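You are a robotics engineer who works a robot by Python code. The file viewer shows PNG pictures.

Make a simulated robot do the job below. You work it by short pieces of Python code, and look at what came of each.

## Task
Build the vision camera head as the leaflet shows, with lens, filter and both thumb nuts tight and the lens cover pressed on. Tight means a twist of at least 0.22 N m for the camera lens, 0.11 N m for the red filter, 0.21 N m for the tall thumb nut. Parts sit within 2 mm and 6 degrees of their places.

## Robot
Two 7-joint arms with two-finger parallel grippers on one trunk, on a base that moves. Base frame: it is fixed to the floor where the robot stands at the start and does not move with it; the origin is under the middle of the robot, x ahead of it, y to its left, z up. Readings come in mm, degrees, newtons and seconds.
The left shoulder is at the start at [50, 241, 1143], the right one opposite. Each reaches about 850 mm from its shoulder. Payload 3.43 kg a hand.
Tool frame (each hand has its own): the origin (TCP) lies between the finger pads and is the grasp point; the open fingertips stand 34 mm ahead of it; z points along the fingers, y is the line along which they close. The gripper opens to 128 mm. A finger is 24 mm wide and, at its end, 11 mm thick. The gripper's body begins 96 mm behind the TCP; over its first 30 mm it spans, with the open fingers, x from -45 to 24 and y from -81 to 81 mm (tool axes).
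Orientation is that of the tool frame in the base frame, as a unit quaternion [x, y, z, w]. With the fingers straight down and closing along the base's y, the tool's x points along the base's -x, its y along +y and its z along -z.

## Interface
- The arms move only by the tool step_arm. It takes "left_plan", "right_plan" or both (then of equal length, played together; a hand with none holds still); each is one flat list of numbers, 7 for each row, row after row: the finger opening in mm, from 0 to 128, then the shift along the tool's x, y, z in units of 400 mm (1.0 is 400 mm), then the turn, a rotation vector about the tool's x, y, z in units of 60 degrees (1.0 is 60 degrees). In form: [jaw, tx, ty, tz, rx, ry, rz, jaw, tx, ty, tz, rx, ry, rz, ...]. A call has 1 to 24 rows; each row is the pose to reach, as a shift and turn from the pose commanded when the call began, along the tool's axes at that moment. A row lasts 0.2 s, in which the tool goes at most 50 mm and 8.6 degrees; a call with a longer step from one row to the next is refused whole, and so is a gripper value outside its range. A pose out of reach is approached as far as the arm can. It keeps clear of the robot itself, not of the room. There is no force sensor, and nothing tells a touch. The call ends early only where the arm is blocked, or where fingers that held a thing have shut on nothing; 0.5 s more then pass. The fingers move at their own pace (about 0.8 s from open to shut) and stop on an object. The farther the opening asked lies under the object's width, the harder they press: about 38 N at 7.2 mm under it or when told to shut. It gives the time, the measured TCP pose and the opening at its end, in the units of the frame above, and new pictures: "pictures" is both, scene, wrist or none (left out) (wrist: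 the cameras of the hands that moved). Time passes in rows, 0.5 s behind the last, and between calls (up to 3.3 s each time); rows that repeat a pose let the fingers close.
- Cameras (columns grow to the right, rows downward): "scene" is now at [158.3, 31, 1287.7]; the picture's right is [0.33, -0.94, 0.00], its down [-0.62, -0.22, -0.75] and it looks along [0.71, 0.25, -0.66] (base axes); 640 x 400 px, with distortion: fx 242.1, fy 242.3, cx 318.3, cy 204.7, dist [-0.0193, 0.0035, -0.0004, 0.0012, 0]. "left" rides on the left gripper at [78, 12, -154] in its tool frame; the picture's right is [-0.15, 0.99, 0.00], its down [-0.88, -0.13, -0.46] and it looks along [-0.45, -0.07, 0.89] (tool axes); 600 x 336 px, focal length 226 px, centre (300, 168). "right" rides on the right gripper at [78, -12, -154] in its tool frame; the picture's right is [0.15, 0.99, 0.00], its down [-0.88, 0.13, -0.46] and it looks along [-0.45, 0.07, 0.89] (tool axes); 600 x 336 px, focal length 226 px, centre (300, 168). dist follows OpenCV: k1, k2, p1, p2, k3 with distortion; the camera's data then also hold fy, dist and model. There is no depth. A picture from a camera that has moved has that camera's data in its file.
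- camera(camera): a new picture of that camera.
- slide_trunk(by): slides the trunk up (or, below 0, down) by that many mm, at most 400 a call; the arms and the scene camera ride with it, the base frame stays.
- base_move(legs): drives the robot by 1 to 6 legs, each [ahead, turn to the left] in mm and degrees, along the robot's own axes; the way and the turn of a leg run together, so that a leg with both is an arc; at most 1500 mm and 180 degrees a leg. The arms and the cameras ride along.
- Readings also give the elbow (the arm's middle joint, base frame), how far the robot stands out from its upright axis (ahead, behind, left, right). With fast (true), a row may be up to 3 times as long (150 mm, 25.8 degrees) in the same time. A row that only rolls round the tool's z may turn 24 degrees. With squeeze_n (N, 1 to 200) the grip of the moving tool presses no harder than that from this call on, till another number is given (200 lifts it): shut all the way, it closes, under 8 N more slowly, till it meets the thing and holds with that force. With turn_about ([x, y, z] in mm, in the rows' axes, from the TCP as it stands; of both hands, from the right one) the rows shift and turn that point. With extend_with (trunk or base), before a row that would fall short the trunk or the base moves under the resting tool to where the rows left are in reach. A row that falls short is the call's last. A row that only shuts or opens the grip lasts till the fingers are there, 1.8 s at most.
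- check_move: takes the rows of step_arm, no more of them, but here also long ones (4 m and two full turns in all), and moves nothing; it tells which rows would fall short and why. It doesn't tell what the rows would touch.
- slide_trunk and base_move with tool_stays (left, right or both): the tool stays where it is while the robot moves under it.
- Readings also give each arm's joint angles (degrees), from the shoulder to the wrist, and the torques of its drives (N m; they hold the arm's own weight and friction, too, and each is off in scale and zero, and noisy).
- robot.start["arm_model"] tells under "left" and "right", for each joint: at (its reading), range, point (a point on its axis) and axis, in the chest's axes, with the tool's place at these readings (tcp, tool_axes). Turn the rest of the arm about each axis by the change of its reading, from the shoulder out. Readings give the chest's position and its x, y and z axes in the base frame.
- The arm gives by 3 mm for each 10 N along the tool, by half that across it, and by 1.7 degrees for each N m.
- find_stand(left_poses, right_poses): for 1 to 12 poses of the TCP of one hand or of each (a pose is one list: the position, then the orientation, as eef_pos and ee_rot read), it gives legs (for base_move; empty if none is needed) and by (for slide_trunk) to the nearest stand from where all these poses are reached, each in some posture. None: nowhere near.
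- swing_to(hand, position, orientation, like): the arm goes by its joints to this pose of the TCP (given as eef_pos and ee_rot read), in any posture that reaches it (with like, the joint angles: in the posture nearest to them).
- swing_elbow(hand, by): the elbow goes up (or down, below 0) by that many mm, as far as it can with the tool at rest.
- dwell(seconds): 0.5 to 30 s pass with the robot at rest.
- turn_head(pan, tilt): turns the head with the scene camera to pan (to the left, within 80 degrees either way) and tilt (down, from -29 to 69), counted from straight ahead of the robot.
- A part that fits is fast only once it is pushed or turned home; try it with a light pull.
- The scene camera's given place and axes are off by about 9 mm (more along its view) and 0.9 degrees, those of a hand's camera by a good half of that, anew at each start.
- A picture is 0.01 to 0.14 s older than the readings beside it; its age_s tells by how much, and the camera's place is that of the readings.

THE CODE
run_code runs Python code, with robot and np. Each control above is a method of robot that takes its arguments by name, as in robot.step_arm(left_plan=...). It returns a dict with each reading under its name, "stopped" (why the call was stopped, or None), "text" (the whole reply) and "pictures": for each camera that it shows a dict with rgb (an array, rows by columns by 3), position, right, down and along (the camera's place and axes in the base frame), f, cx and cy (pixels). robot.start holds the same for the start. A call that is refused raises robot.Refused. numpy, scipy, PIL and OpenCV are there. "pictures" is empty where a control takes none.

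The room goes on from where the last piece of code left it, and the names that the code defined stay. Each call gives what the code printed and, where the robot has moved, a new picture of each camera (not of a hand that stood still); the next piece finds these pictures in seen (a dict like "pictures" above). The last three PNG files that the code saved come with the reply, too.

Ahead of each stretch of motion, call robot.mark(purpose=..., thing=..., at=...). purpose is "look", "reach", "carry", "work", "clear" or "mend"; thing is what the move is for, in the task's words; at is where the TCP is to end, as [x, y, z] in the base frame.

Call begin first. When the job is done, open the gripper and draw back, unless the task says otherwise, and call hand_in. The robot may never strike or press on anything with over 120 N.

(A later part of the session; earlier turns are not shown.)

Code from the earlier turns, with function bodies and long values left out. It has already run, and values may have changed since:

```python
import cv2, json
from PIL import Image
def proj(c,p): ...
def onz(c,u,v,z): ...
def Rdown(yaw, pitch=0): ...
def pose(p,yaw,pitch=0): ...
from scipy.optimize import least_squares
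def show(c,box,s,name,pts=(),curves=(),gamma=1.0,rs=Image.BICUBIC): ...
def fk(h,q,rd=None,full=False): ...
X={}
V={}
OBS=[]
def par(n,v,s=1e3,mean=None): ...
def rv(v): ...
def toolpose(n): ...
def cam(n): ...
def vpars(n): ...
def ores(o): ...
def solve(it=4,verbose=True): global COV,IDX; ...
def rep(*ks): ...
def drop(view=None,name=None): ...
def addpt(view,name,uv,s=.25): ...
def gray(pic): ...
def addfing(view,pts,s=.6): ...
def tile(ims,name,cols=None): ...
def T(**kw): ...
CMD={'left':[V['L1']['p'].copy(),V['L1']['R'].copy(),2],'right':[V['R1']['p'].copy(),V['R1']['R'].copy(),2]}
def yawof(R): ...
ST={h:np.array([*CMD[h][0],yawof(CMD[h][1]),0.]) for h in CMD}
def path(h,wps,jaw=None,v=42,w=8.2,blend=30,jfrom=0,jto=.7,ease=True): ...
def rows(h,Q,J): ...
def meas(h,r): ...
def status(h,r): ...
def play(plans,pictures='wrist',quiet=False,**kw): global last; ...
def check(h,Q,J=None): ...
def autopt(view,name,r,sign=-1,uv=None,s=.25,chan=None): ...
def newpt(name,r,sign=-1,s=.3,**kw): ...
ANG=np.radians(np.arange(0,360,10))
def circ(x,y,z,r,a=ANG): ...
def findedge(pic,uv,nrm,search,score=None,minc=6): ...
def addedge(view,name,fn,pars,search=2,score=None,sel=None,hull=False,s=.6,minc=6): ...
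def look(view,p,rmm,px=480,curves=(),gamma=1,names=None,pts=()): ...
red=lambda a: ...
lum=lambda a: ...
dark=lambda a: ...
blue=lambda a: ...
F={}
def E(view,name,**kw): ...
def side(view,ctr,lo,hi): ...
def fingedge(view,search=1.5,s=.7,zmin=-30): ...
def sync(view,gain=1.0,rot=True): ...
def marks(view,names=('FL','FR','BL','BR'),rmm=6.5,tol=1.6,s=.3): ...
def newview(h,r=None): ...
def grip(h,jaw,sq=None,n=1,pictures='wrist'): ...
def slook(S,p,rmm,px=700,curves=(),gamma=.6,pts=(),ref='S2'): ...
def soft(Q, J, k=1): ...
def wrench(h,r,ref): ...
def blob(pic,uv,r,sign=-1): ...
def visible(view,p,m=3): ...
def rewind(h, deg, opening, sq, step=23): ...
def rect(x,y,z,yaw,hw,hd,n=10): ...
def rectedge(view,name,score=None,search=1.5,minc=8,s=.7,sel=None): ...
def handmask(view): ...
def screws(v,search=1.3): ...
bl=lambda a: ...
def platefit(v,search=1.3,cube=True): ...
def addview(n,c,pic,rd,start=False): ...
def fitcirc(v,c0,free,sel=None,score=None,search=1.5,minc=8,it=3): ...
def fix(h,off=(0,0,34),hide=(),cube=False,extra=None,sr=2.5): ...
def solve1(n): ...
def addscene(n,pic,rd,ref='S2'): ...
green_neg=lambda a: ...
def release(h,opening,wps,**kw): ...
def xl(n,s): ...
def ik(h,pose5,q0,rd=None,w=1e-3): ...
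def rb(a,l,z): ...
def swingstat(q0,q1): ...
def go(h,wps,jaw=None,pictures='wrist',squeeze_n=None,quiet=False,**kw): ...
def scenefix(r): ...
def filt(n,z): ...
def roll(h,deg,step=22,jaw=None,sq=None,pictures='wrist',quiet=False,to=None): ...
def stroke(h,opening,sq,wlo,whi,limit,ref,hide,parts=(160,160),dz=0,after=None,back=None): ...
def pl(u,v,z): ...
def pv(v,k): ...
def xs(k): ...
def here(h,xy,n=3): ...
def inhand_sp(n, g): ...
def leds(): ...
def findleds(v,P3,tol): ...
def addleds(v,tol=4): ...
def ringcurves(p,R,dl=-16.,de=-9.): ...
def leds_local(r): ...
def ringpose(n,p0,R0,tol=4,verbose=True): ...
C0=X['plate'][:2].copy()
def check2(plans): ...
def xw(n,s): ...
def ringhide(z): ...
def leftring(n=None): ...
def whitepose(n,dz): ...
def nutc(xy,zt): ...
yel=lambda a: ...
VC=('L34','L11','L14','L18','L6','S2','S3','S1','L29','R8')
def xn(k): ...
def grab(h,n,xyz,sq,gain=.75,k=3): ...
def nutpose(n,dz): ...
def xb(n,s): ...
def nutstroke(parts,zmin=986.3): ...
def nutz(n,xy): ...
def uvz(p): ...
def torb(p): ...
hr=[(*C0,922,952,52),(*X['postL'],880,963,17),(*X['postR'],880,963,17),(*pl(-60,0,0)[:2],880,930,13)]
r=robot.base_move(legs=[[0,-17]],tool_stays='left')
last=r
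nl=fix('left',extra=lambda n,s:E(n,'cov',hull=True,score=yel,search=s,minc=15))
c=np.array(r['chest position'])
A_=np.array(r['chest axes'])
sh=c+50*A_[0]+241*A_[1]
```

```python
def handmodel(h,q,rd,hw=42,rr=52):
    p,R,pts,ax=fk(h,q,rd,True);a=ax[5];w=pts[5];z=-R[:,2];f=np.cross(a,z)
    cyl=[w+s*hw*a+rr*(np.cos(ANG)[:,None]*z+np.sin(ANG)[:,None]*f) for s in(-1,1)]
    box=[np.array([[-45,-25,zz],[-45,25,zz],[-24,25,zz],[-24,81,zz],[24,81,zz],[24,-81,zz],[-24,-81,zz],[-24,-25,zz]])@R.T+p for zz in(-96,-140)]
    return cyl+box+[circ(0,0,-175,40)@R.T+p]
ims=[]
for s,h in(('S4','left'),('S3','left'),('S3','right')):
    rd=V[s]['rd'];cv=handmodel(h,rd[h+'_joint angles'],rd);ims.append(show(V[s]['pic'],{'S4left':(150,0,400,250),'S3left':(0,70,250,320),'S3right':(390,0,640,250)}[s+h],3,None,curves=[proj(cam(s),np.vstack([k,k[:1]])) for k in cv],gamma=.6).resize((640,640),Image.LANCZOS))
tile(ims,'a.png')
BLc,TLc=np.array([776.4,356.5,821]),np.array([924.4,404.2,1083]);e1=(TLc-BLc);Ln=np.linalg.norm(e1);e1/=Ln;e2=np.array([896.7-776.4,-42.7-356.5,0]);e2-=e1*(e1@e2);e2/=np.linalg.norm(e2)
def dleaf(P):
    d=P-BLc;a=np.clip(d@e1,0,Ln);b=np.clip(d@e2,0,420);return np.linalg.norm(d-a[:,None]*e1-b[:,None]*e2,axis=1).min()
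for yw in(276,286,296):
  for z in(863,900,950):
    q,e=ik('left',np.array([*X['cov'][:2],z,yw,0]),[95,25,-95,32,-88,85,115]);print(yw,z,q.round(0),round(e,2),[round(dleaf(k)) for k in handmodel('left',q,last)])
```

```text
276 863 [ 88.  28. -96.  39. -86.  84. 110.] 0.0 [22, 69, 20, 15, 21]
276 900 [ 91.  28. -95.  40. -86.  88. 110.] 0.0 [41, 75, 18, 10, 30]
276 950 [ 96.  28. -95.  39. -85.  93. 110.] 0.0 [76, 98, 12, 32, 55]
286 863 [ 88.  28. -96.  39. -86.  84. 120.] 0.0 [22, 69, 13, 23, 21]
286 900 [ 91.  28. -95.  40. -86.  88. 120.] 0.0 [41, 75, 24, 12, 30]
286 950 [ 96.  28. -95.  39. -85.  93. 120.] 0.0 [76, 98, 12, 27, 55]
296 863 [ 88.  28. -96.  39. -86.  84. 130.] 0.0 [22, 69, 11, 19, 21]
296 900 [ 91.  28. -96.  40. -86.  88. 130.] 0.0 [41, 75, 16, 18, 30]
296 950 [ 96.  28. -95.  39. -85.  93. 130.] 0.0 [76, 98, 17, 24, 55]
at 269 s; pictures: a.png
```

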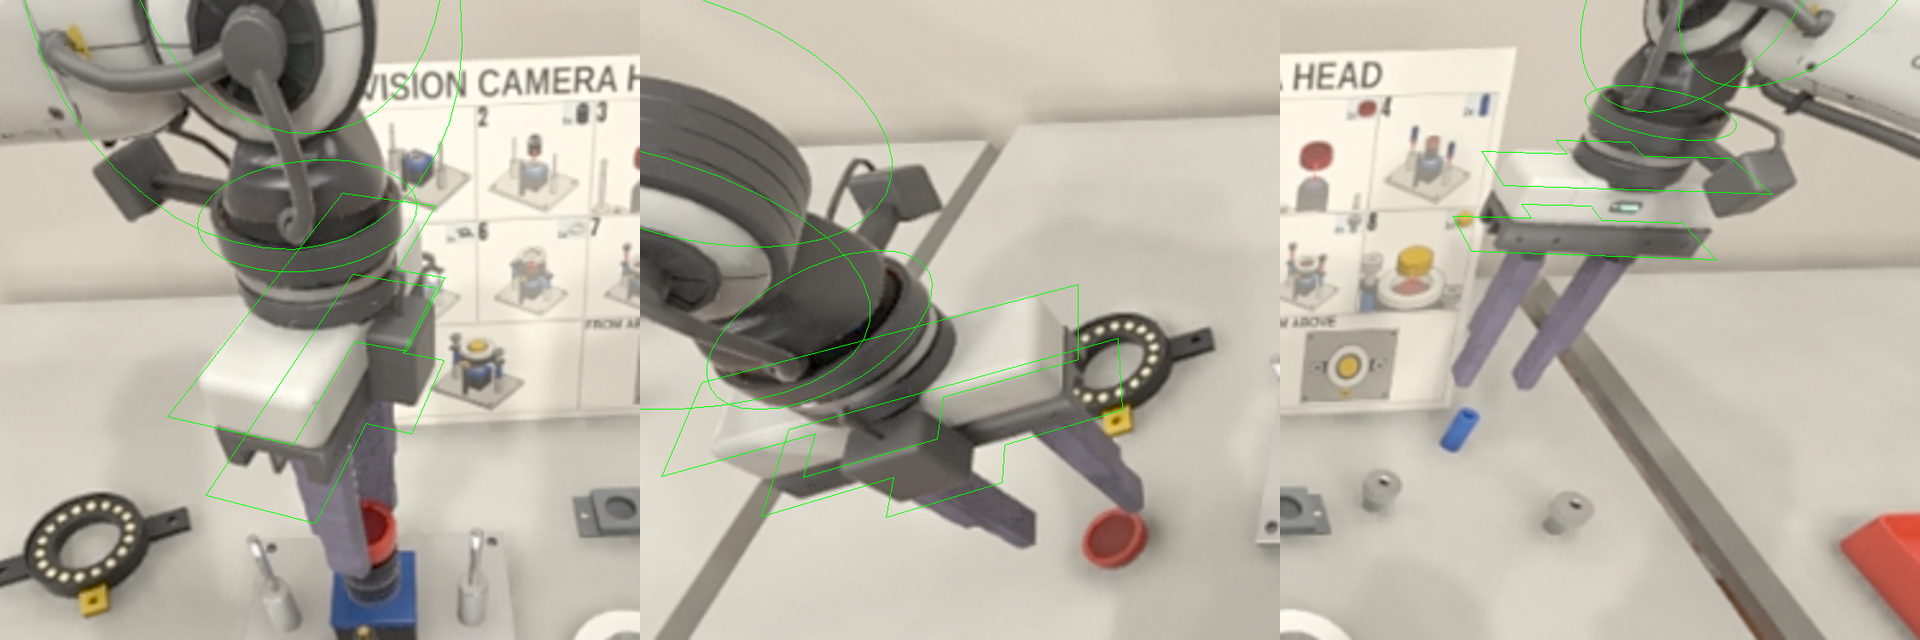

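```python
p,R=toolpose(nl);CMD['left'][0]=p.copy();CMD['left'][1]=V[nl]['R'].copy();ST['left']=np.array([*p,yawof(R),0.])
cv0=X['cov'][:2].copy();vv=np.array([-.2823,.9593])
r=go('left',[(*(cv0+45*vv-[15,5]),1012,284),(*(cv0+12*vv),950,286),(*(cv0+2*vv),885,286)],64,blend=20,w=19,v=30,pictures='both');refL=r
def xc(n,s): E(n,'cov',hull=True,score=yel,search=s+.5,minc=15)
nl=fix('left',extra=xc,off=(0,0,50));solve(1,False);xc(nl,1);solve(1,False);rep('cov','cov2');print(toolpose(nl)[0])
tile([look(nl,X['cov'],60,800,curves=np.split(F['cov'][0](),2)),show(r['pictures']['scene'],(80,0,280,200),4,None)],'a.png')
```

```text
left t 273.2 stop None cmd [860.7  446.09 885.   286.     0.  ] dp [ 0.7  -1.24 -1.31] dr [-0.04 -0.16  0.02] w 65.2 
   q [89.3, 27.9, -94.7, 39.7, -86.5, 86.2, 119.8] tau [16.24, -0.32, 3.91, -0.04, -0.02, -0.1, -0.05] chest z 1142.9
L36 tcp [860.73 445.34 883.9 ] part [860.78 445.31 833.9 ] tilt [ 0.06 -0.03] yaw -74.03 [('BL', 12), ('cov', 34)]
cov [861.39 444.13 834.97  23.72] +- [0.31 0.21 0.56 0.09]
cov2 [819.] +- [0.54]
[860.81 445.29 883.91]
at 273 s; pictures: scene, left, a.png
```

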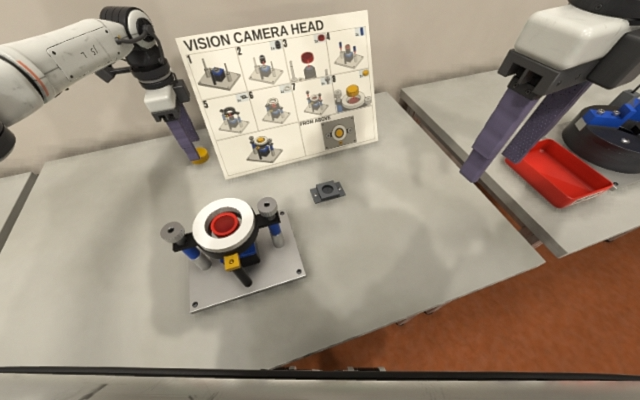

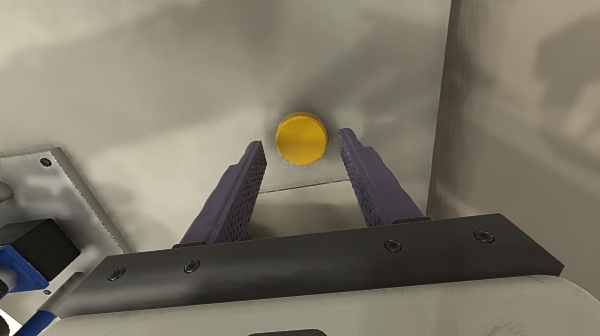

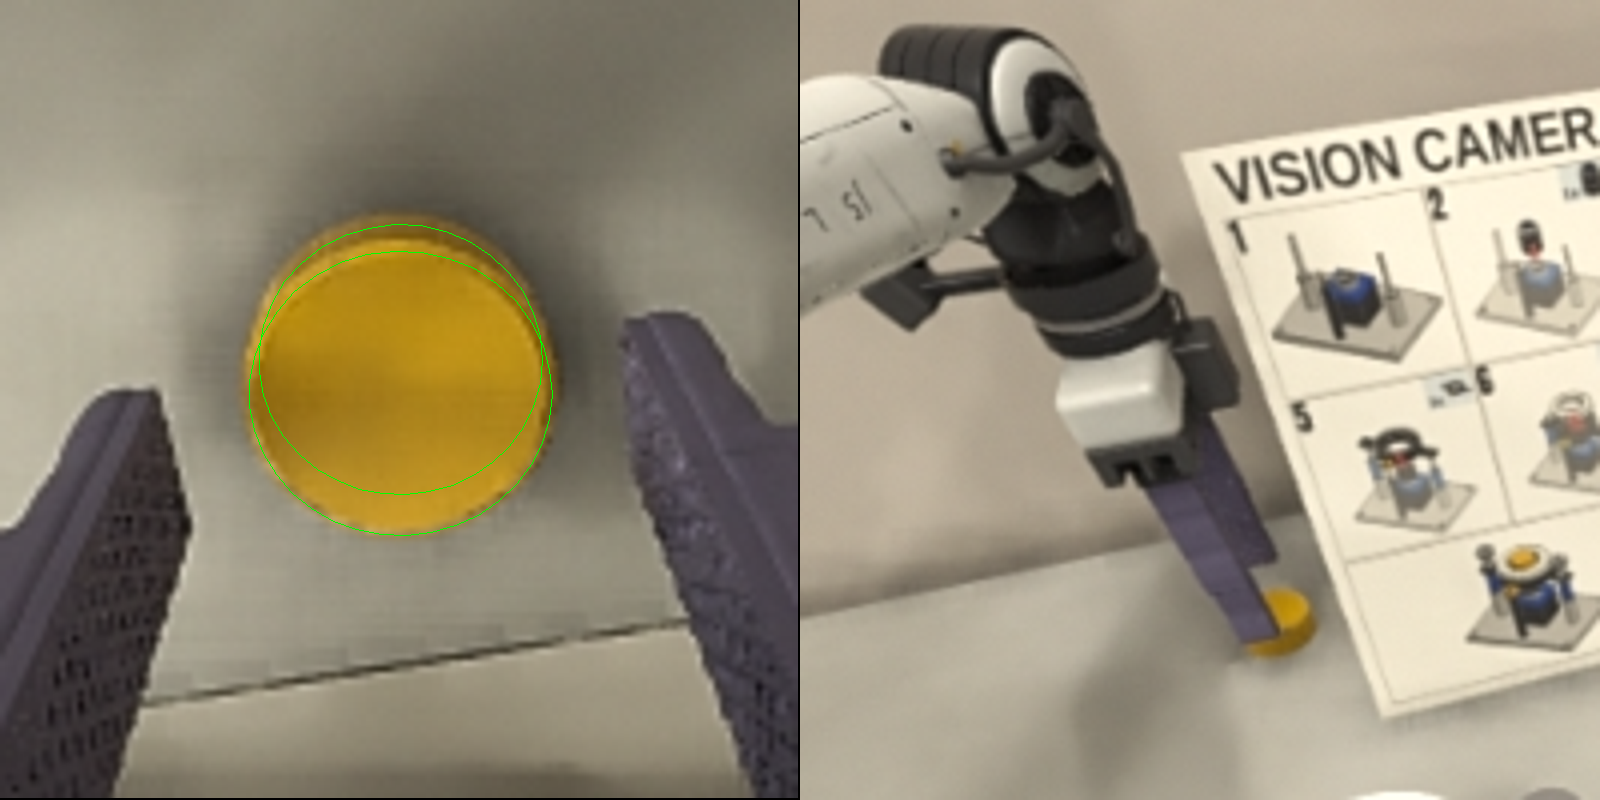

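```python
yel=lambda a:a[...,0]-a[...,2]
for sr in(2,1.2):
    for v in VC+('L35','L36','R43','R66'): E(v,'cov',hull=True,score=yel,search=sr,minc=15)
    solve(1,False)
rep('cov','cov2');print(toolpose(nl)[0],X['v_'+nl],[(o['name'],np.abs(ores(o)*o['s']).mean().round(2)) for o in OBS if o['view']==nl])
sync(nl,.8)
r=go('left',[(*X['cov'][:2],863.3,286)],58,v=12)
nl=fix('left',extra=xc,off=(0,0,29));print(X['cov'])
look(nl,X['cov'],50,800,curves=np.split(F['cov'][0](),2)).save('a.png')
```

```text
cov [861.12 444.47 836.05  23.9 ] +- [0.3  0.2  0.54 0.08]
cov2 [819.96] +- [0.53]
[861.02 444.49 883.9 ] [-0.39 -0.36  0.21 -0.03  0.09 -0.26] [('BL', np.float64(0.33)), ('cov', np.float64(0.25))]
left t 274.4 stop None cmd [861.12 444.47 863.3  286.     0.  ] dp [-0.64  1.12  0.45] dr [-0.07 -0.03 -0.06] w 58.4 
   q [87.4, 27.6, -94.8, 39.0, -86.7, 84.3, 119.4] tau [15.9, 0.35, 3.77, 0.08, -0.03, -0.1, -0.02] chest z 1142.9
L37 tcp [861.02 445.48 863.53] part [861.05 445.45 834.53] tilt [ 0.07 -0.07] yaw -74.25 [('BL', 12), ('cov', 37)]
[861.12 444.47 836.05  23.9 ]
at 274 s; pictures: scene, left, a.png
```

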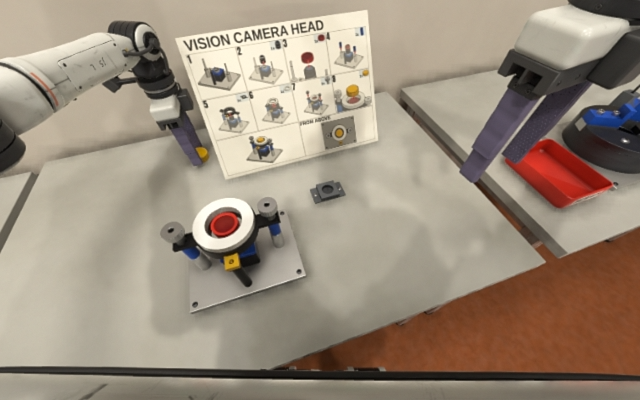

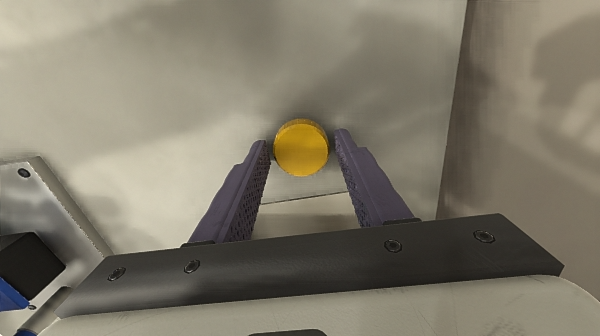

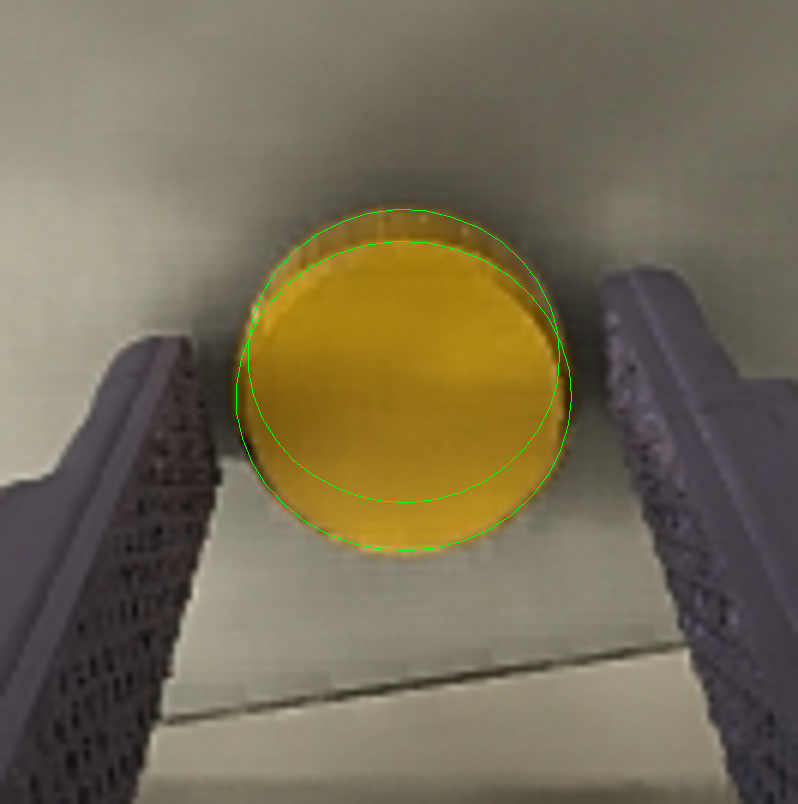

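```python
r=grip('left',0,18,2);assert 44<r['left_width']<50
gl=fix('left');dzc=toolpose(gl)[0][2]-X['cov'][2]
def covpose(n,dz,freez=False,xy=None):
    p,R=toolpose(n);c=cam(n)
    def pts(x): return np.vstack([circ(x[0],x[1],x[2],x[3]),circ(x[0],x[1],x[2]+16,x[3])])@R.T+p
    x=np.array([0,0,dz,23.9]);fr=[0,1,3]
    for it in range(3):
        U=proj(c,pts(x)).reshape(2,-1,2);tg_=(np.roll(U,-1,1)-np.roll(U,1,1));nr=np.stack([tg_[...,1],-tg_[...,0]],-1);nr/=np.linalg.norm(nr,axis=-1)[...,None]
        nr*=np.sign(((U-U.mean(1,keepdims=True))*nr).sum(-1))[...,None];N=nr.reshape(-1,2);cs=np.cos(ANG)
        e,ok=findedge(V[n]['pic'],U.reshape(-1,2),N,2.5,yel,15);ok&=np.r_[cs<.1,cs>.5]
        def f(y):
            z=x.copy();z[fr]=y;return ((proj(c,pts(z))-e)*N).sum(1)[ok]
        so=least_squares(f,x[fr]+1e-3,loss='soft_l1',f_scale=.25);x[fr]=so.x
    print('   cover in tool',x,'res',np.median(np.abs(so.fun)).round(2),'bottom at',p+R@[x[0],x[1],x[2]+16]);return x,np.split(pts(x),2)
x,cv=covpose(gl,dzc);off=np.array([x[0],0,dzc+16]);tg=C0-(Rdown(245).as_matrix()@off)[:2]
robot.mark(purpose='carry',thing='lens cover',at=[*tg,986])
r=go('left',[(*(cv0+2*vv),895,286),(815,445,1020,283),(*tg,1028,246),(*tg,996,245)],blend=25,v=36,pictures='both');refL=r
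n=fix('left',hide=hr,off=off,extra=xb);x,cv=covpose(n,dzc);print(C0)
tile([look(n,[*C0,955],70,900,curves=cv+[circ(*C0,950,47),circ(*C0,950,29)],gamma=.8),show(r['pictures']['scene'],(150,140,300,290),6,None)],'a.png')
```

```text
left t 275.8 stop None cmd [861.12 444.47 863.3  286.     0.  ] dp [-0.68  1.23  0.35] dr [-0.07 -0.03 -0.04] w 47.2 
   q [87.4, 27.6, -94.8, 39.0, -86.7, 84.3, 119.4] tau [16.03, -0.26, 3.8, -0.3, -0.01, -0.04, -0.09] chest z 1142.9
L38 tcp [860.59 445.75 863.36] part [860.65 445.72 829.36] tilt [ 0.11 -0.05] yaw -74.13 [('BL', 12)]
   cover in tool [-0.7   0.03 27.31 24.04] res 0.24 bottom at [860.89 445.05 820.05]
left t 279.3 stop None cmd [569.51 279.1  996.   245.     0.  ] dp [0.67 1.04 2.41] dr [-0.02  0.38  0.41] w 47.2 
   q [104.9, 44.0, -87.7, 123.5, -73.7, 94.5, 147.8] tau [9.81, -0.49, 5.28, -1.04, -0.02, -0.14, -0.02] chest z 1143.9
L39 tcp [570.09 279.89 998.71] part [569.51 279.2  955.4 ] tilt [-0.38 -0.06] yaw -114.75 [('BL', 12), ('BR', 12), ('plate', 23)]
   cover in tool [-0.35  0.19 27.31 24.36] res 0.23 bottom at [569.83 279.44 955.39]
[569.21 278.46]
at 279 s; pictures: scene, left, a.png
```

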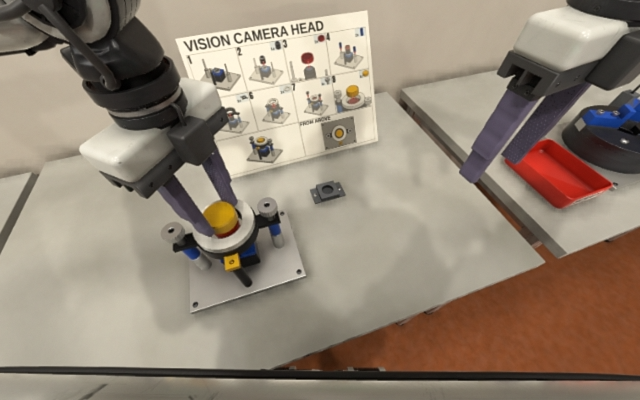

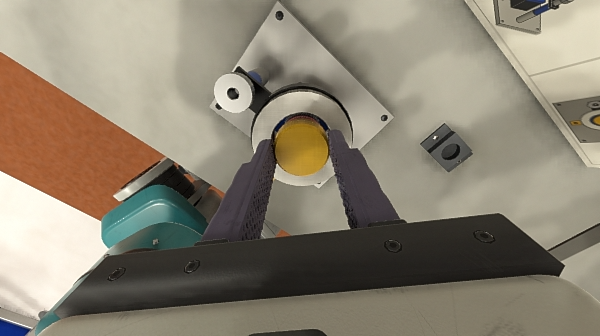

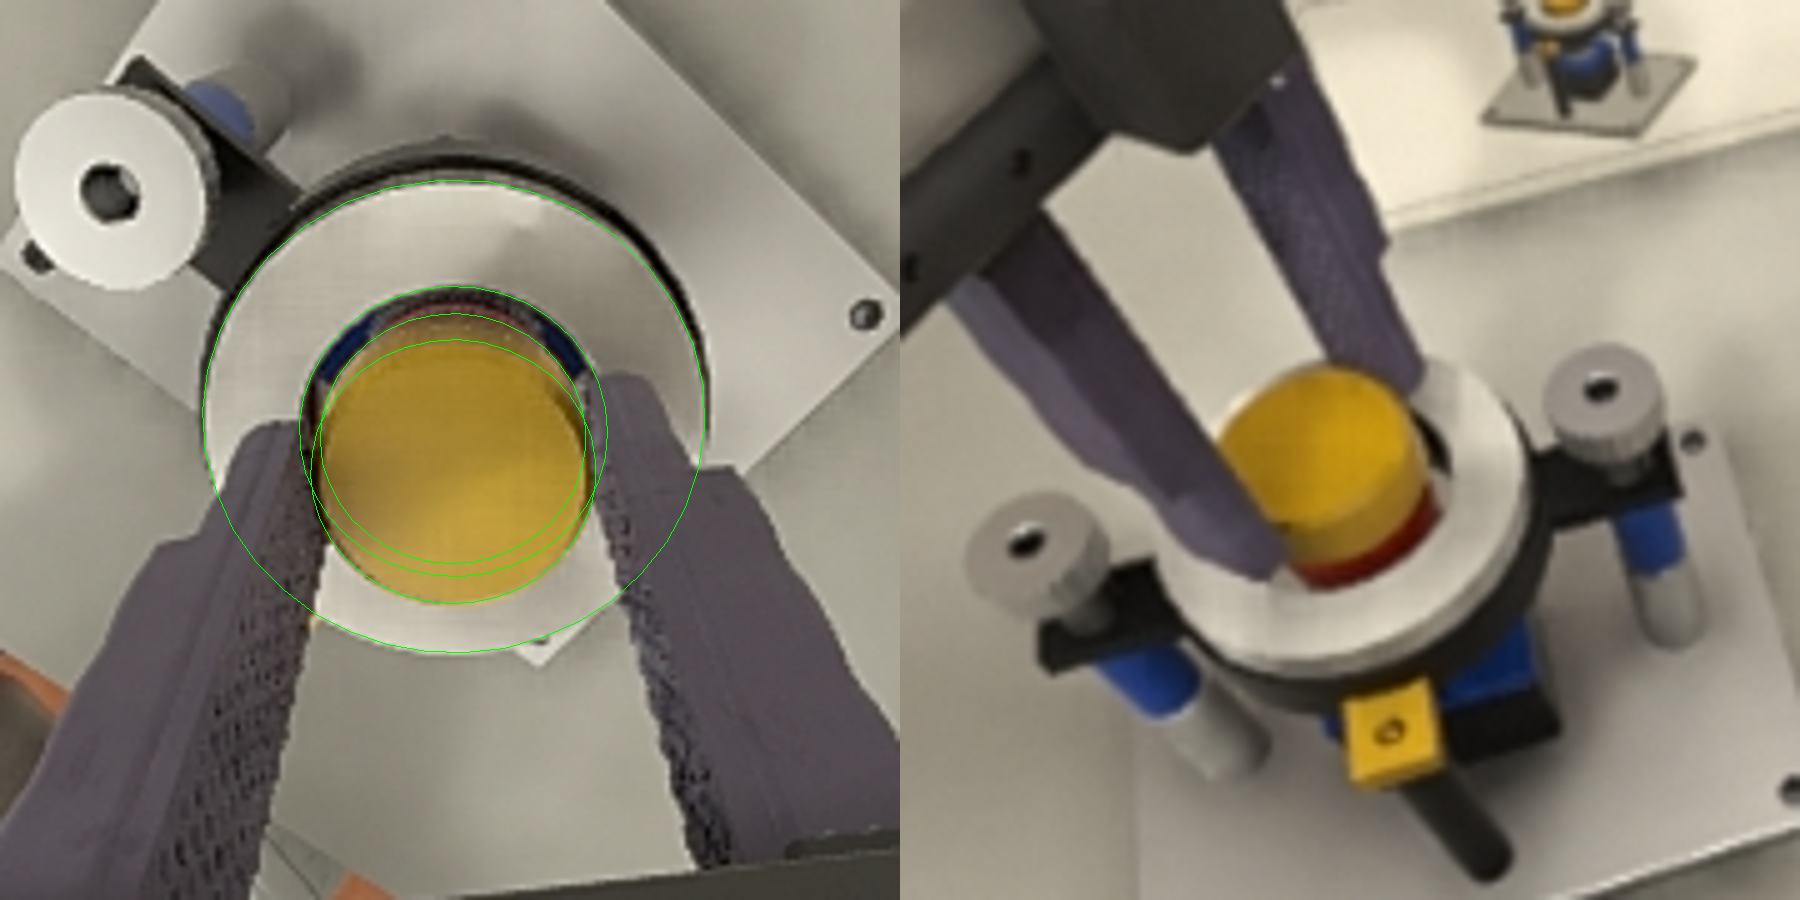

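```python
sync(n,.85);off=np.array([-.5,0.05,dzc+16]);tg=C0-(Rdown(245).as_matrix()@off)[:2]
r=go('left',[(*tg,993,245),(*tg,985,245)],v=6,blend=2);f=wrench('left',r,refL)
n=fix('left',hide=hr,off=off,extra=xb);x,cv=covpose(n,dzc);print(C0)
par('ftop',[943.4,20.7]);F['ftop']=(lambda:circ(*X['plate'][:2],*X['ftop']),['plate','ftop'])
for v in('L24','L26','L31','R43','R66','R85'): print(v,fitcirc(v,[*C0,943.4,20.7],[2,3],side(v,C0,-.3,1),lambda a:a[...,0]-a[...,1],2,10))
```

```text
left t 280.4 stop None cmd [569.38 278.93 985.   245.     0.  ] dp [ 0.52  0.98 -0.63] dr [-0.06 -0.32 -0.08] w 47.2 
   q [103.5, 44.2, -88.6, 125.1, -76.2, 93.1, 148.3] tau [8.32, -0.98, 4.35, -0.41, 0.61, -0.26, -0.13] chest z 1143.9
   force on hand [2.  0.8 3.3] tau7 -0.13
L40 tcp [569.04 279.41 984.88] part [569.05 278.83 941.56] tilt [ 0.23 -0.14] yaw -115.26 [('BL', 12), ('BR', 12), ('plate', 22)]
   cover in tool [-0.96 -0.35 27.31 24.17] res 0.19 bottom at [568.49 278.59 941.56]
[569.21 278.46]
L24 (array([569.21, 278.46, 944.28,  21.09]), 43, 0.11)
L26 (array([569.21, 278.46, 944.42,  21.09]), 43, 0.12)
L31 (array([569.21, 278.46, 945.96,  21.09]), 43, 0.13)
R43 (array([569.21, 278.46, 945.88,  21.24]), 43, 0.25)
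R66 (array([569.21, 278.46, 942.67,  21.54]), 43, 0.14)
R85 (array([569.21, 278.46, 945.03,  21.18]), 43, 0.12)
at 280 s; pictures: scene, left
```

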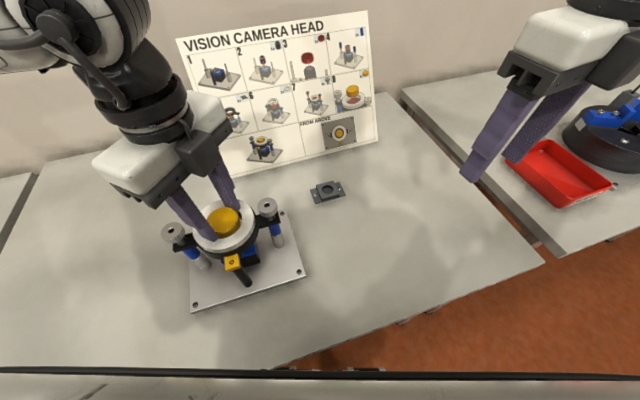

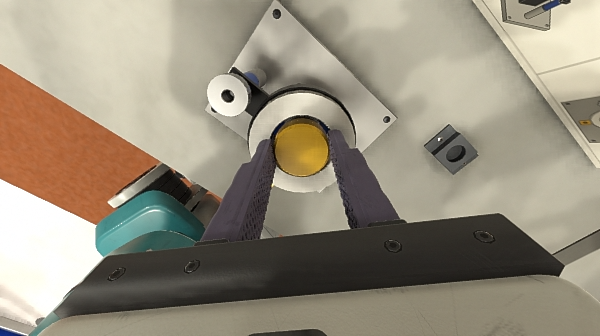

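```python
robot.mark(purpose='work',thing='lens cover',at=[*C0,985])
r=grip('left',58);n0=fix('left',hide=hr,extra=xb)
def covz(n,z0,r_=23.9):
    a=fitcirc(n,[*C0,z0,r_],[2],side(n,C0,.5,1),yel,3,15);print('   cover top by far rim',a[0][2].round(2),a[1:]);return a[0]
covz('L40',957.5);c0=covz(n0,957.5)
Q=np.array([[*C0,992,245,0],[*C0,998,245,0],[*C0,999,245,0],[*C0,999,245,0]]);r=play({'left':(Q,np.array([58,58,58,0.]))},'both',squeeze_n=30);refL=r
n=fix('left',hide=hr,extra=xb)
tile([look('L40',[*C0,955],45,600,gamma=.8),look(n0,[*C0,955],45,600,curves=[circ(*c0)],gamma=.8),look(n,[*C0,955],45,600,curves=[circ(*c0)],gamma=.8),show(r['pictures']['scene'],(175,170,275,270),6,None)],'a.png',2)
Sbefore=r['pictures']['scene']
```

```text
left t 281.2 stop None cmd [569.38 278.93 985.   245.     0.  ] dp [-0.37  0.74 -0.27] dr [ 0.03 -0.26 -0.02] w 58.1 
   q [103.5, 44.2, -88.7, 124.9, -76.1, 93.1, 148.2] tau [8.95, -1.41, 4.48, -0.9, 0.22, 0.01, -0.1] chest z 1143.9
L41 tcp [568.72 279.05 984.78] part [568.86 279.01 950.78] tilt [ 0.23 -0.06] yaw -115.27 [('BL', 12), ('BR', 12), ('plate', 22)]
   cover top by far rim 958.77 (24, 0.24)
   cover top by far rim 957.22 (24, 0.27)
left t 283.8 stop None cmd [569.21 278.46 999.   245.     0.  ] dp [-2.54  0.55 -0.47] dr [ 0.07 -0.33 -0.23] w 0.2 
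   q [104.9, 43.9, -87.4, 124.5, -74.1, 94.5, 148.4] tau [10.0, -1.51, 5.26, -1.49, 0.0, -0.04, -0.02] chest z 1143.9
L42 tcp [566.97 278.57 998.47] part [567.18 278.58 964.47] tilt [0.36 0.01] yaw -115.24 [('BL', 12), ('BR', 12), ('plate', 24), ('FL', 7)]
at 284 s; pictures: scene, left, a.png
```

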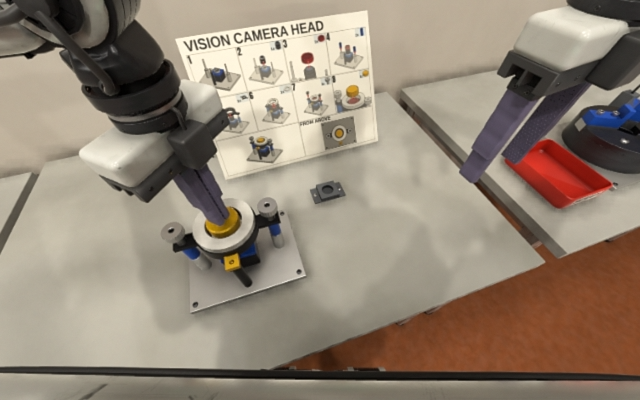

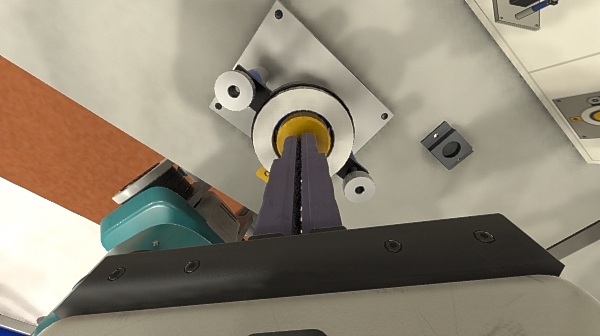

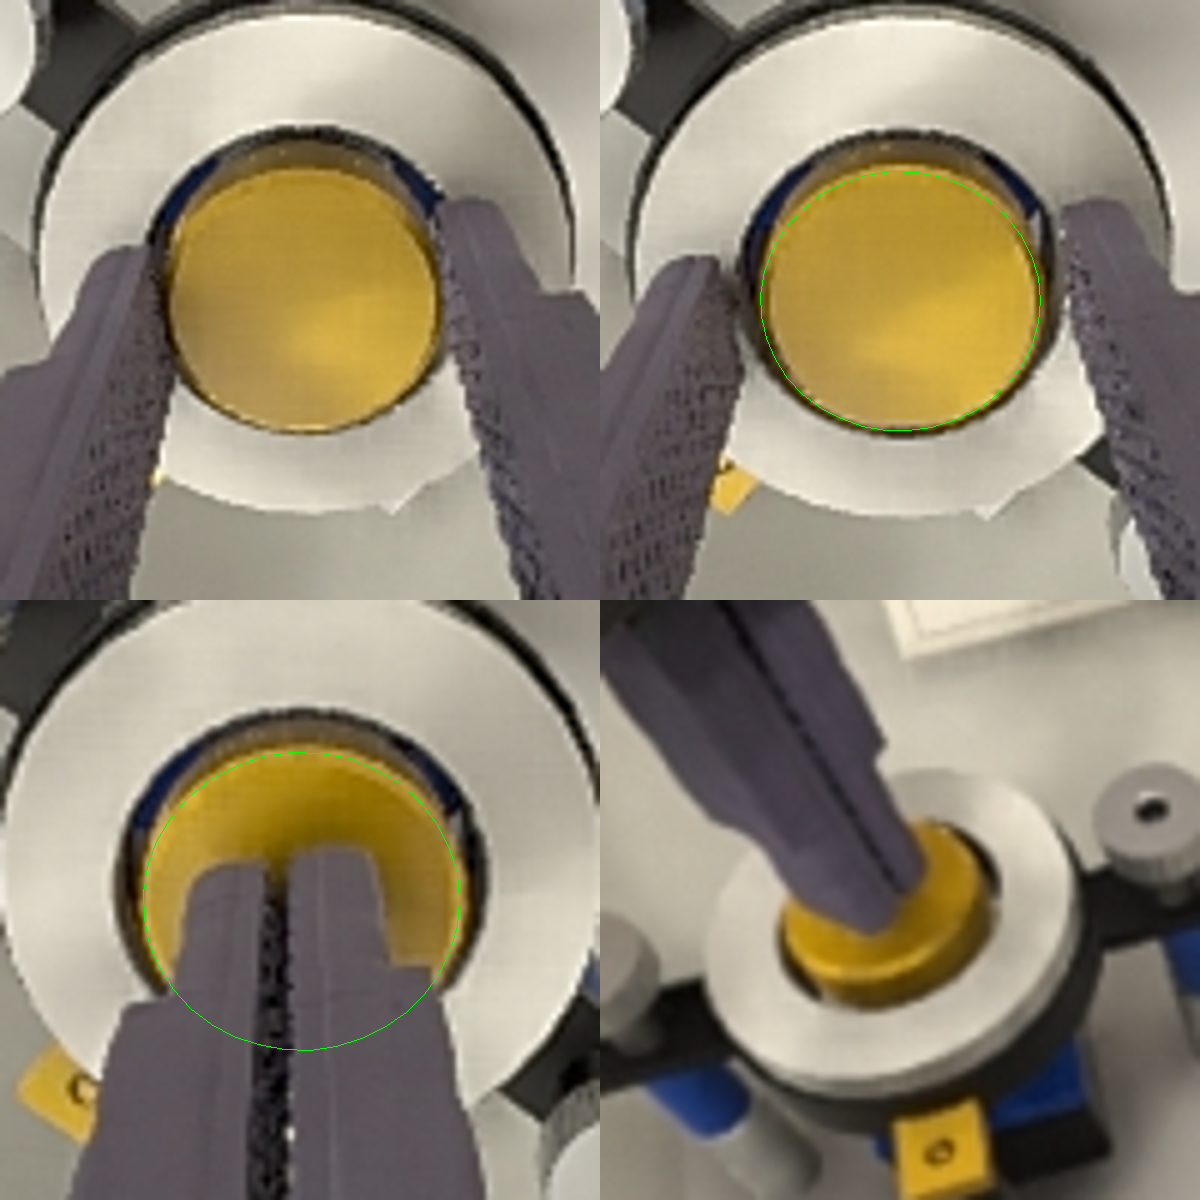

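```python
sync(n,.7);PR=[]
for z in(988,982,976):
    r=go('left',[(*C0,z,245)],v=8,quiet=True);f=wrench('left',r,refL);n=fix('left',hide=hr,extra=xb);zz=toolpose(n)[0][2];PR.append(n)
    print('cmd',z,'tips at %.2f'%(zz-34),'spring force %.0f N'%((zz-z)/.3))
tile([look(k,[*C0,955],45,600,gamma=.8) for k in PR],'a.png')
```

```text
force on hand [-3.3 -0.2 12.9] tau7 -0.17
L43 tcp [569.48 278.59 991.89] part [569.43 278.51 957.9 ] tilt [-0.09 -0.13] yaw -114.91 [('BL', 12), ('BR', 12), ('plate', 24)]
cmd 988 tips at 957.89 spring force 13 N
   force on hand [-4.3  1.5 23.9] tau7 -0.09
L44 tcp [569.46 278.52 991.87] part [569.46 278.45 957.87] tilt [-0.   -0.12] yaw -114.93 [('BL', 12), ('BR', 12), ('plate', 25)]
cmd 982 tips at 957.87 spring force 33 N
   force on hand [-4.4  2.7 34.5] tau7 -0.13
L45 tcp [569.27 278.21 991.82] part [569.42 278.22 957.82] tilt [0.25 0.02] yaw -114.83 [('BL', 12), ('BR', 12), ('plate', 25)]
cmd 976 tips at 957.82 spring force 53 N
at 286 s; pictures: scene, left, a.png
```

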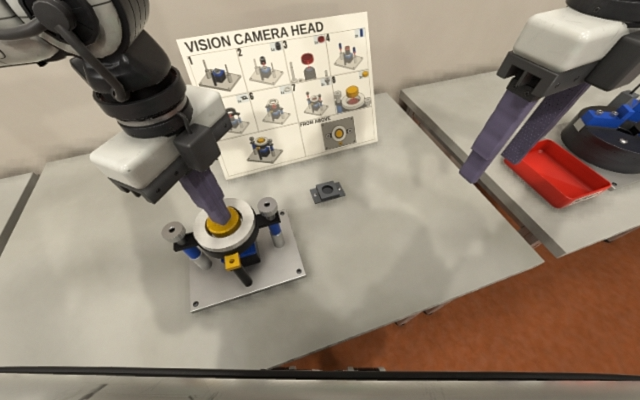

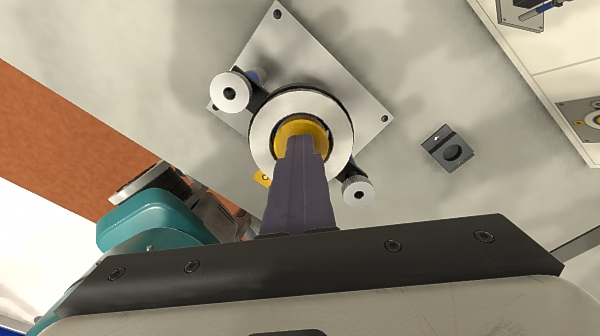

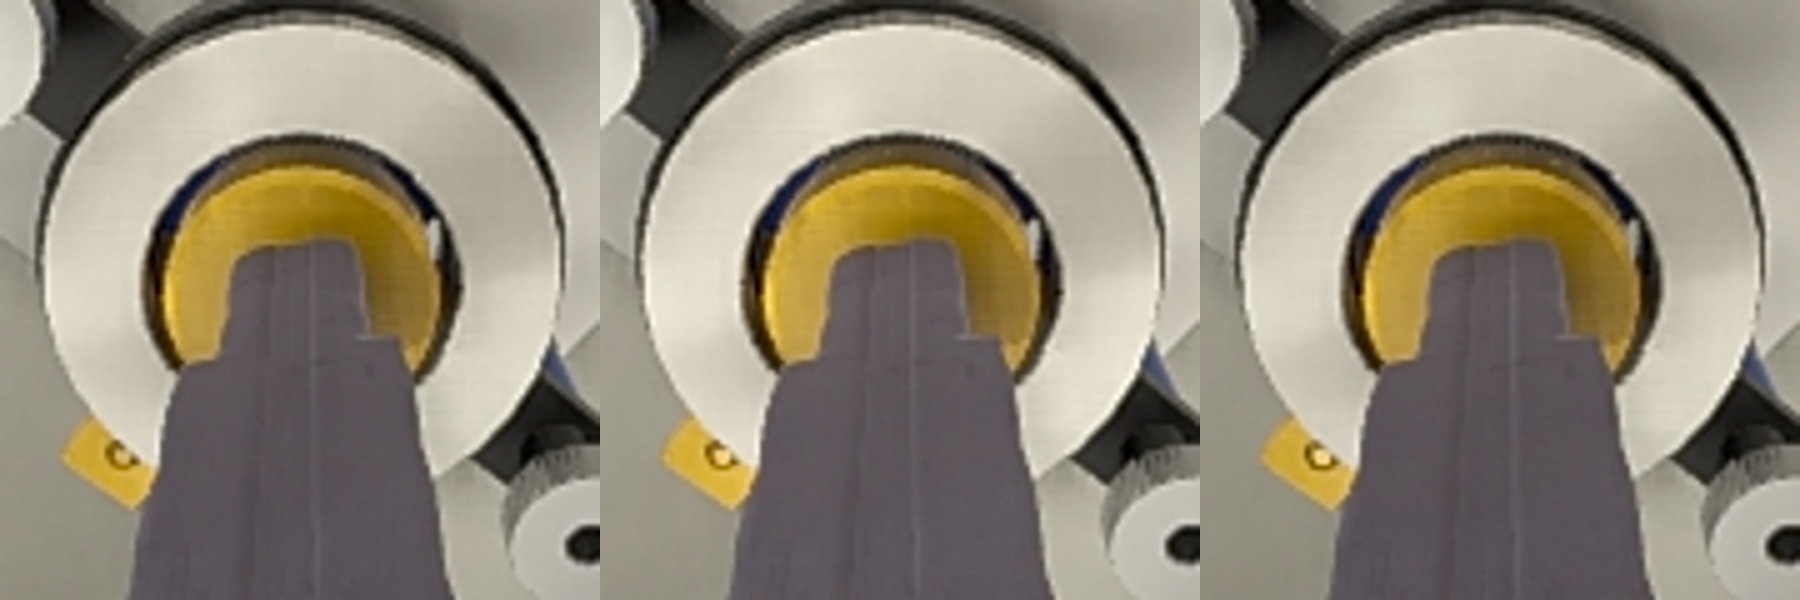

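```python
def rectify(v,a0,a1,b0,b1,s=8):
    aa,bb=np.meshgrid(np.arange(a1,a0,-1/s),np.arange(b0,b1,1/s),indexing='ij')
    P3=BLc+aa[...,None]*e1+bb[...,None]*e2;uv=proj(cam(v),P3.reshape(-1,3)).reshape(*aa.shape,2).astype(np.float32)
    return cv2.remap(np.asarray(V[v]['pic']['rgb'],np.uint8),uv[...,0],uv[...,1],cv2.INTER_CUBIC)
ims=[Image.fromarray(rectify(v,10,110,70,150,8)) for v in('L36','R30','L8','R71','R38','R33')]
tile(ims,'a.png',3)
```

```text
at 286 s; pictures: a.png
```

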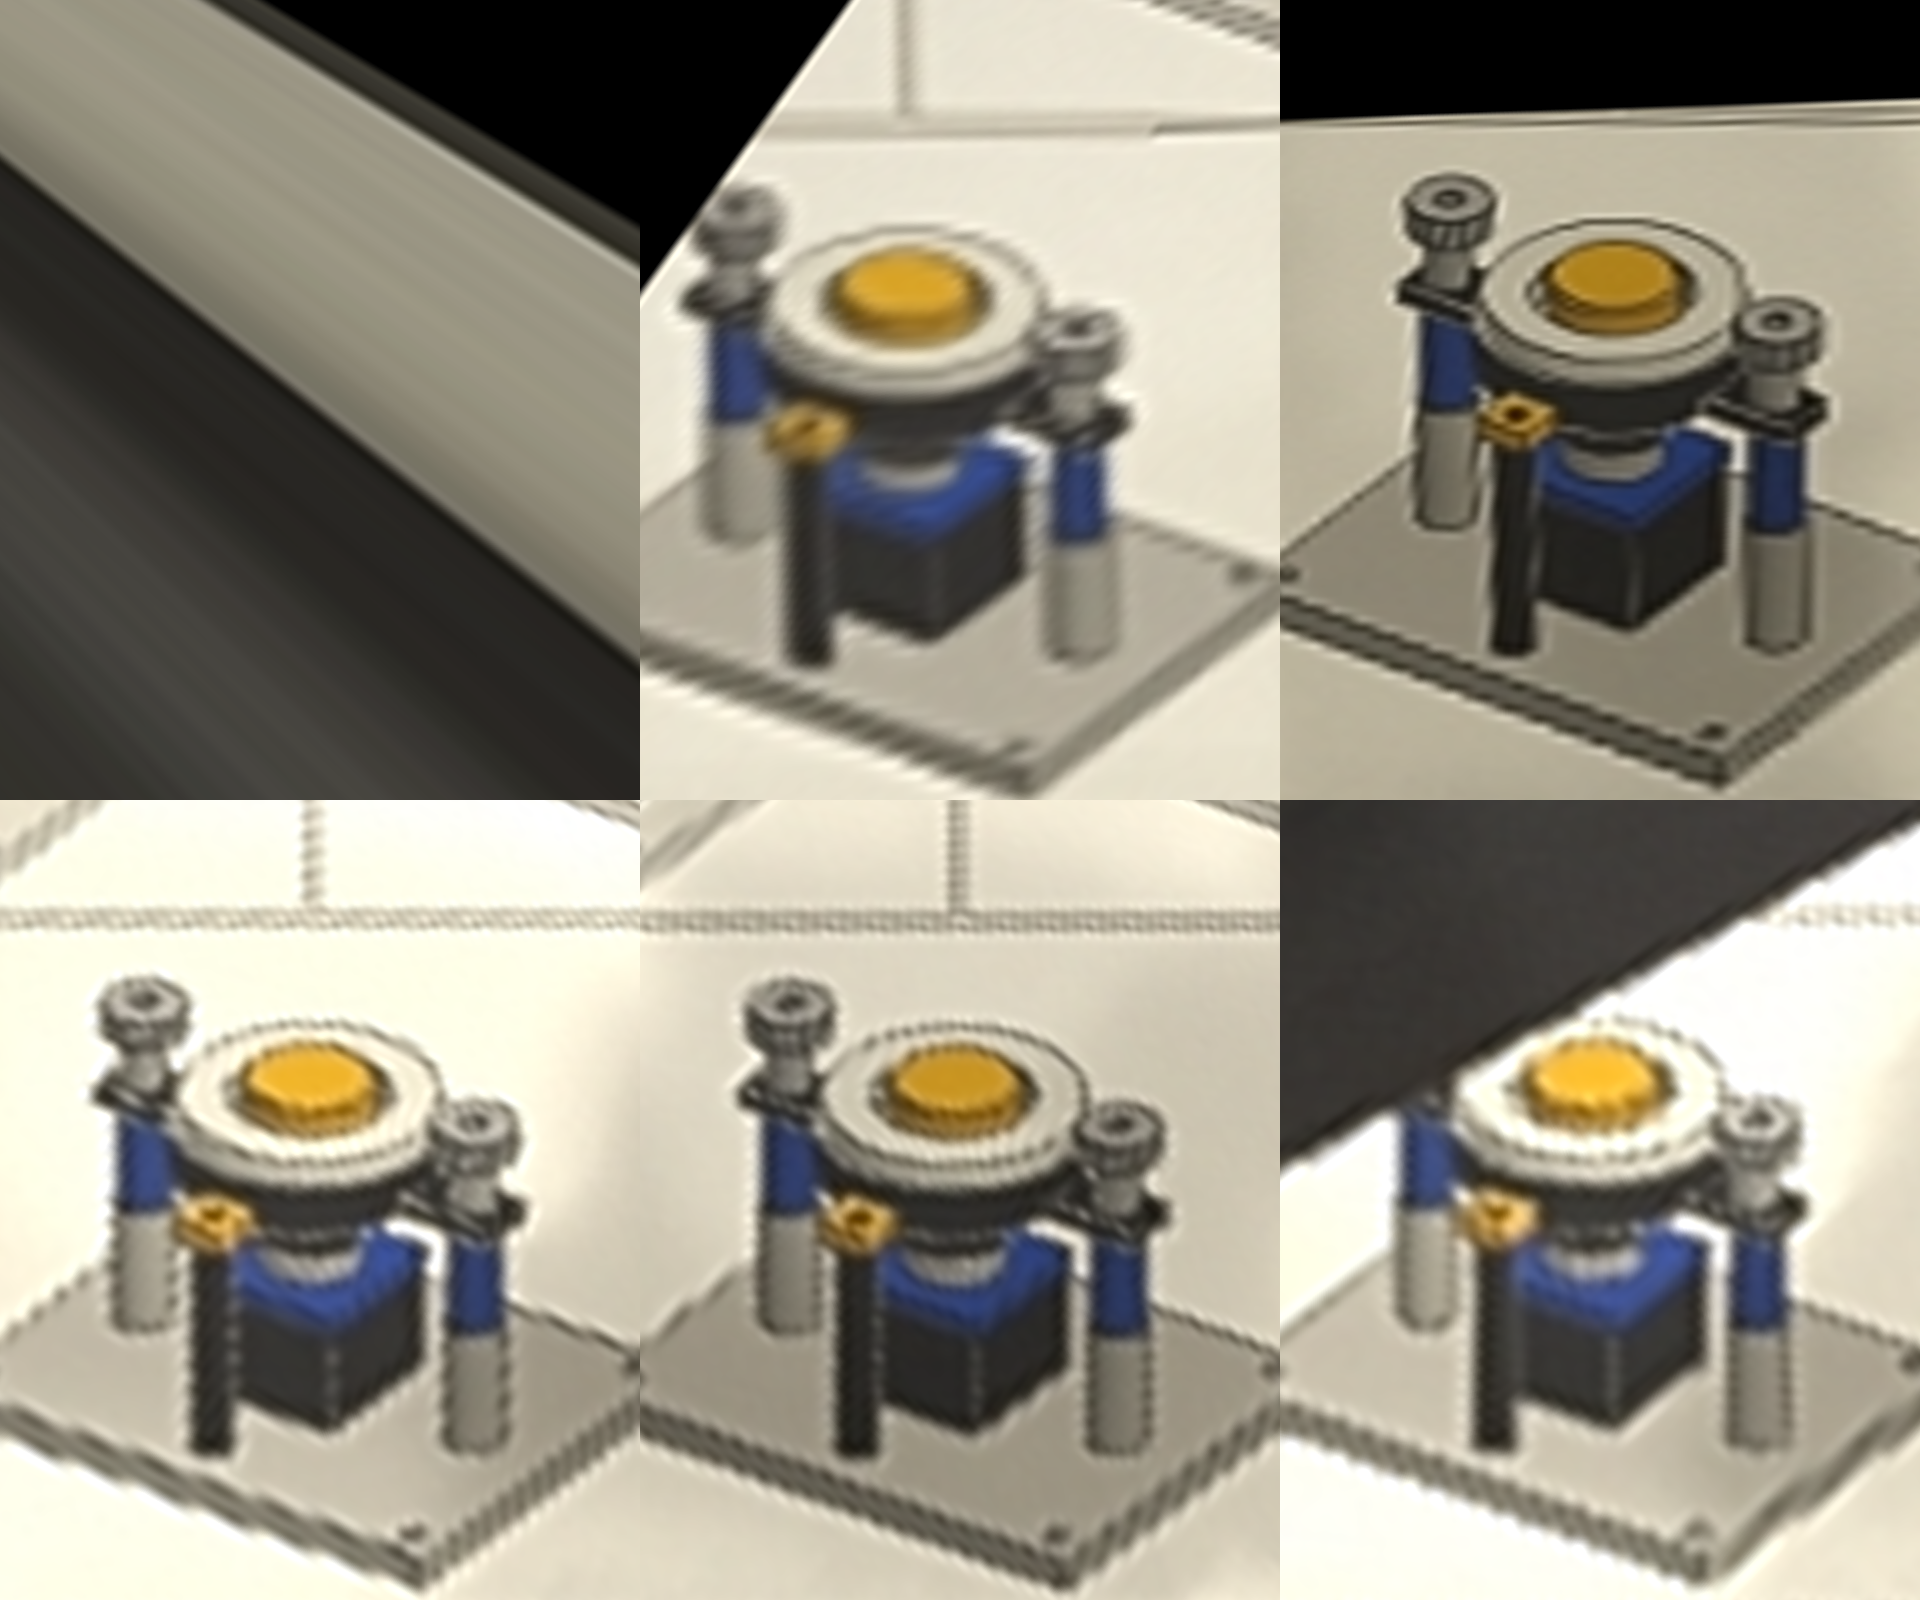

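```python
box=(60,92,85,135);S_=24
base=rectify('L8',*box,S_).astype(np.float32);acc=[];g0=cv2.GaussianBlur(base.mean(2),(0,0),3)
for v in('L8','L9','L12','L15','L19','L5','R38','R39','R40','R71','R72','R73','R75','R77','R79','R33','R34','R35','R11','R27','R81','L21','L17'):
    im=rectify(v,*box,S_).astype(np.float32);W=np.eye(2,3,dtype=np.float32)
    try:
        cc,W=cv2.findTransformECC(cv2.GaussianBlur(g0,(0,0),10),cv2.GaussianBlur(im.mean(2),(0,0),10),W,cv2.MOTION_TRANSLATION,(3,100,1e-6))
        cc,W=cv2.findTransformECC(g0,cv2.GaussianBlur(im.mean(2),(0,0),3),W,cv2.MOTION_TRANSLATION,(3,100,1e-6))
    except cv2.error: continue
    if cc>.93: w=cv2.warpAffine(im,W,im.shape[1::-1],flags=cv2.INTER_CUBIC+cv2.WARP_INVERSE_MAP,borderMode=cv2.BORDER_REPLICATE);acc.append(w/w.mean())
A=np.mean(acc,0)*150;A=np.clip(A+1.2*(A-cv2.GaussianBlur(A,(0,0),12)),0,255).astype(np.uint8);print(len(acc));Image.fromarray(A).resize((1800,1152),Image.BICUBIC).save('a.png')
from scipy.signal import find_peaks
prof=A[:,615:655].mean((1,2));print(find_peaks(-prof,prominence=5)[0])
```

```text
13
[232 294 425 512 562 650 753]
at 286 s; pictures: a.png
```

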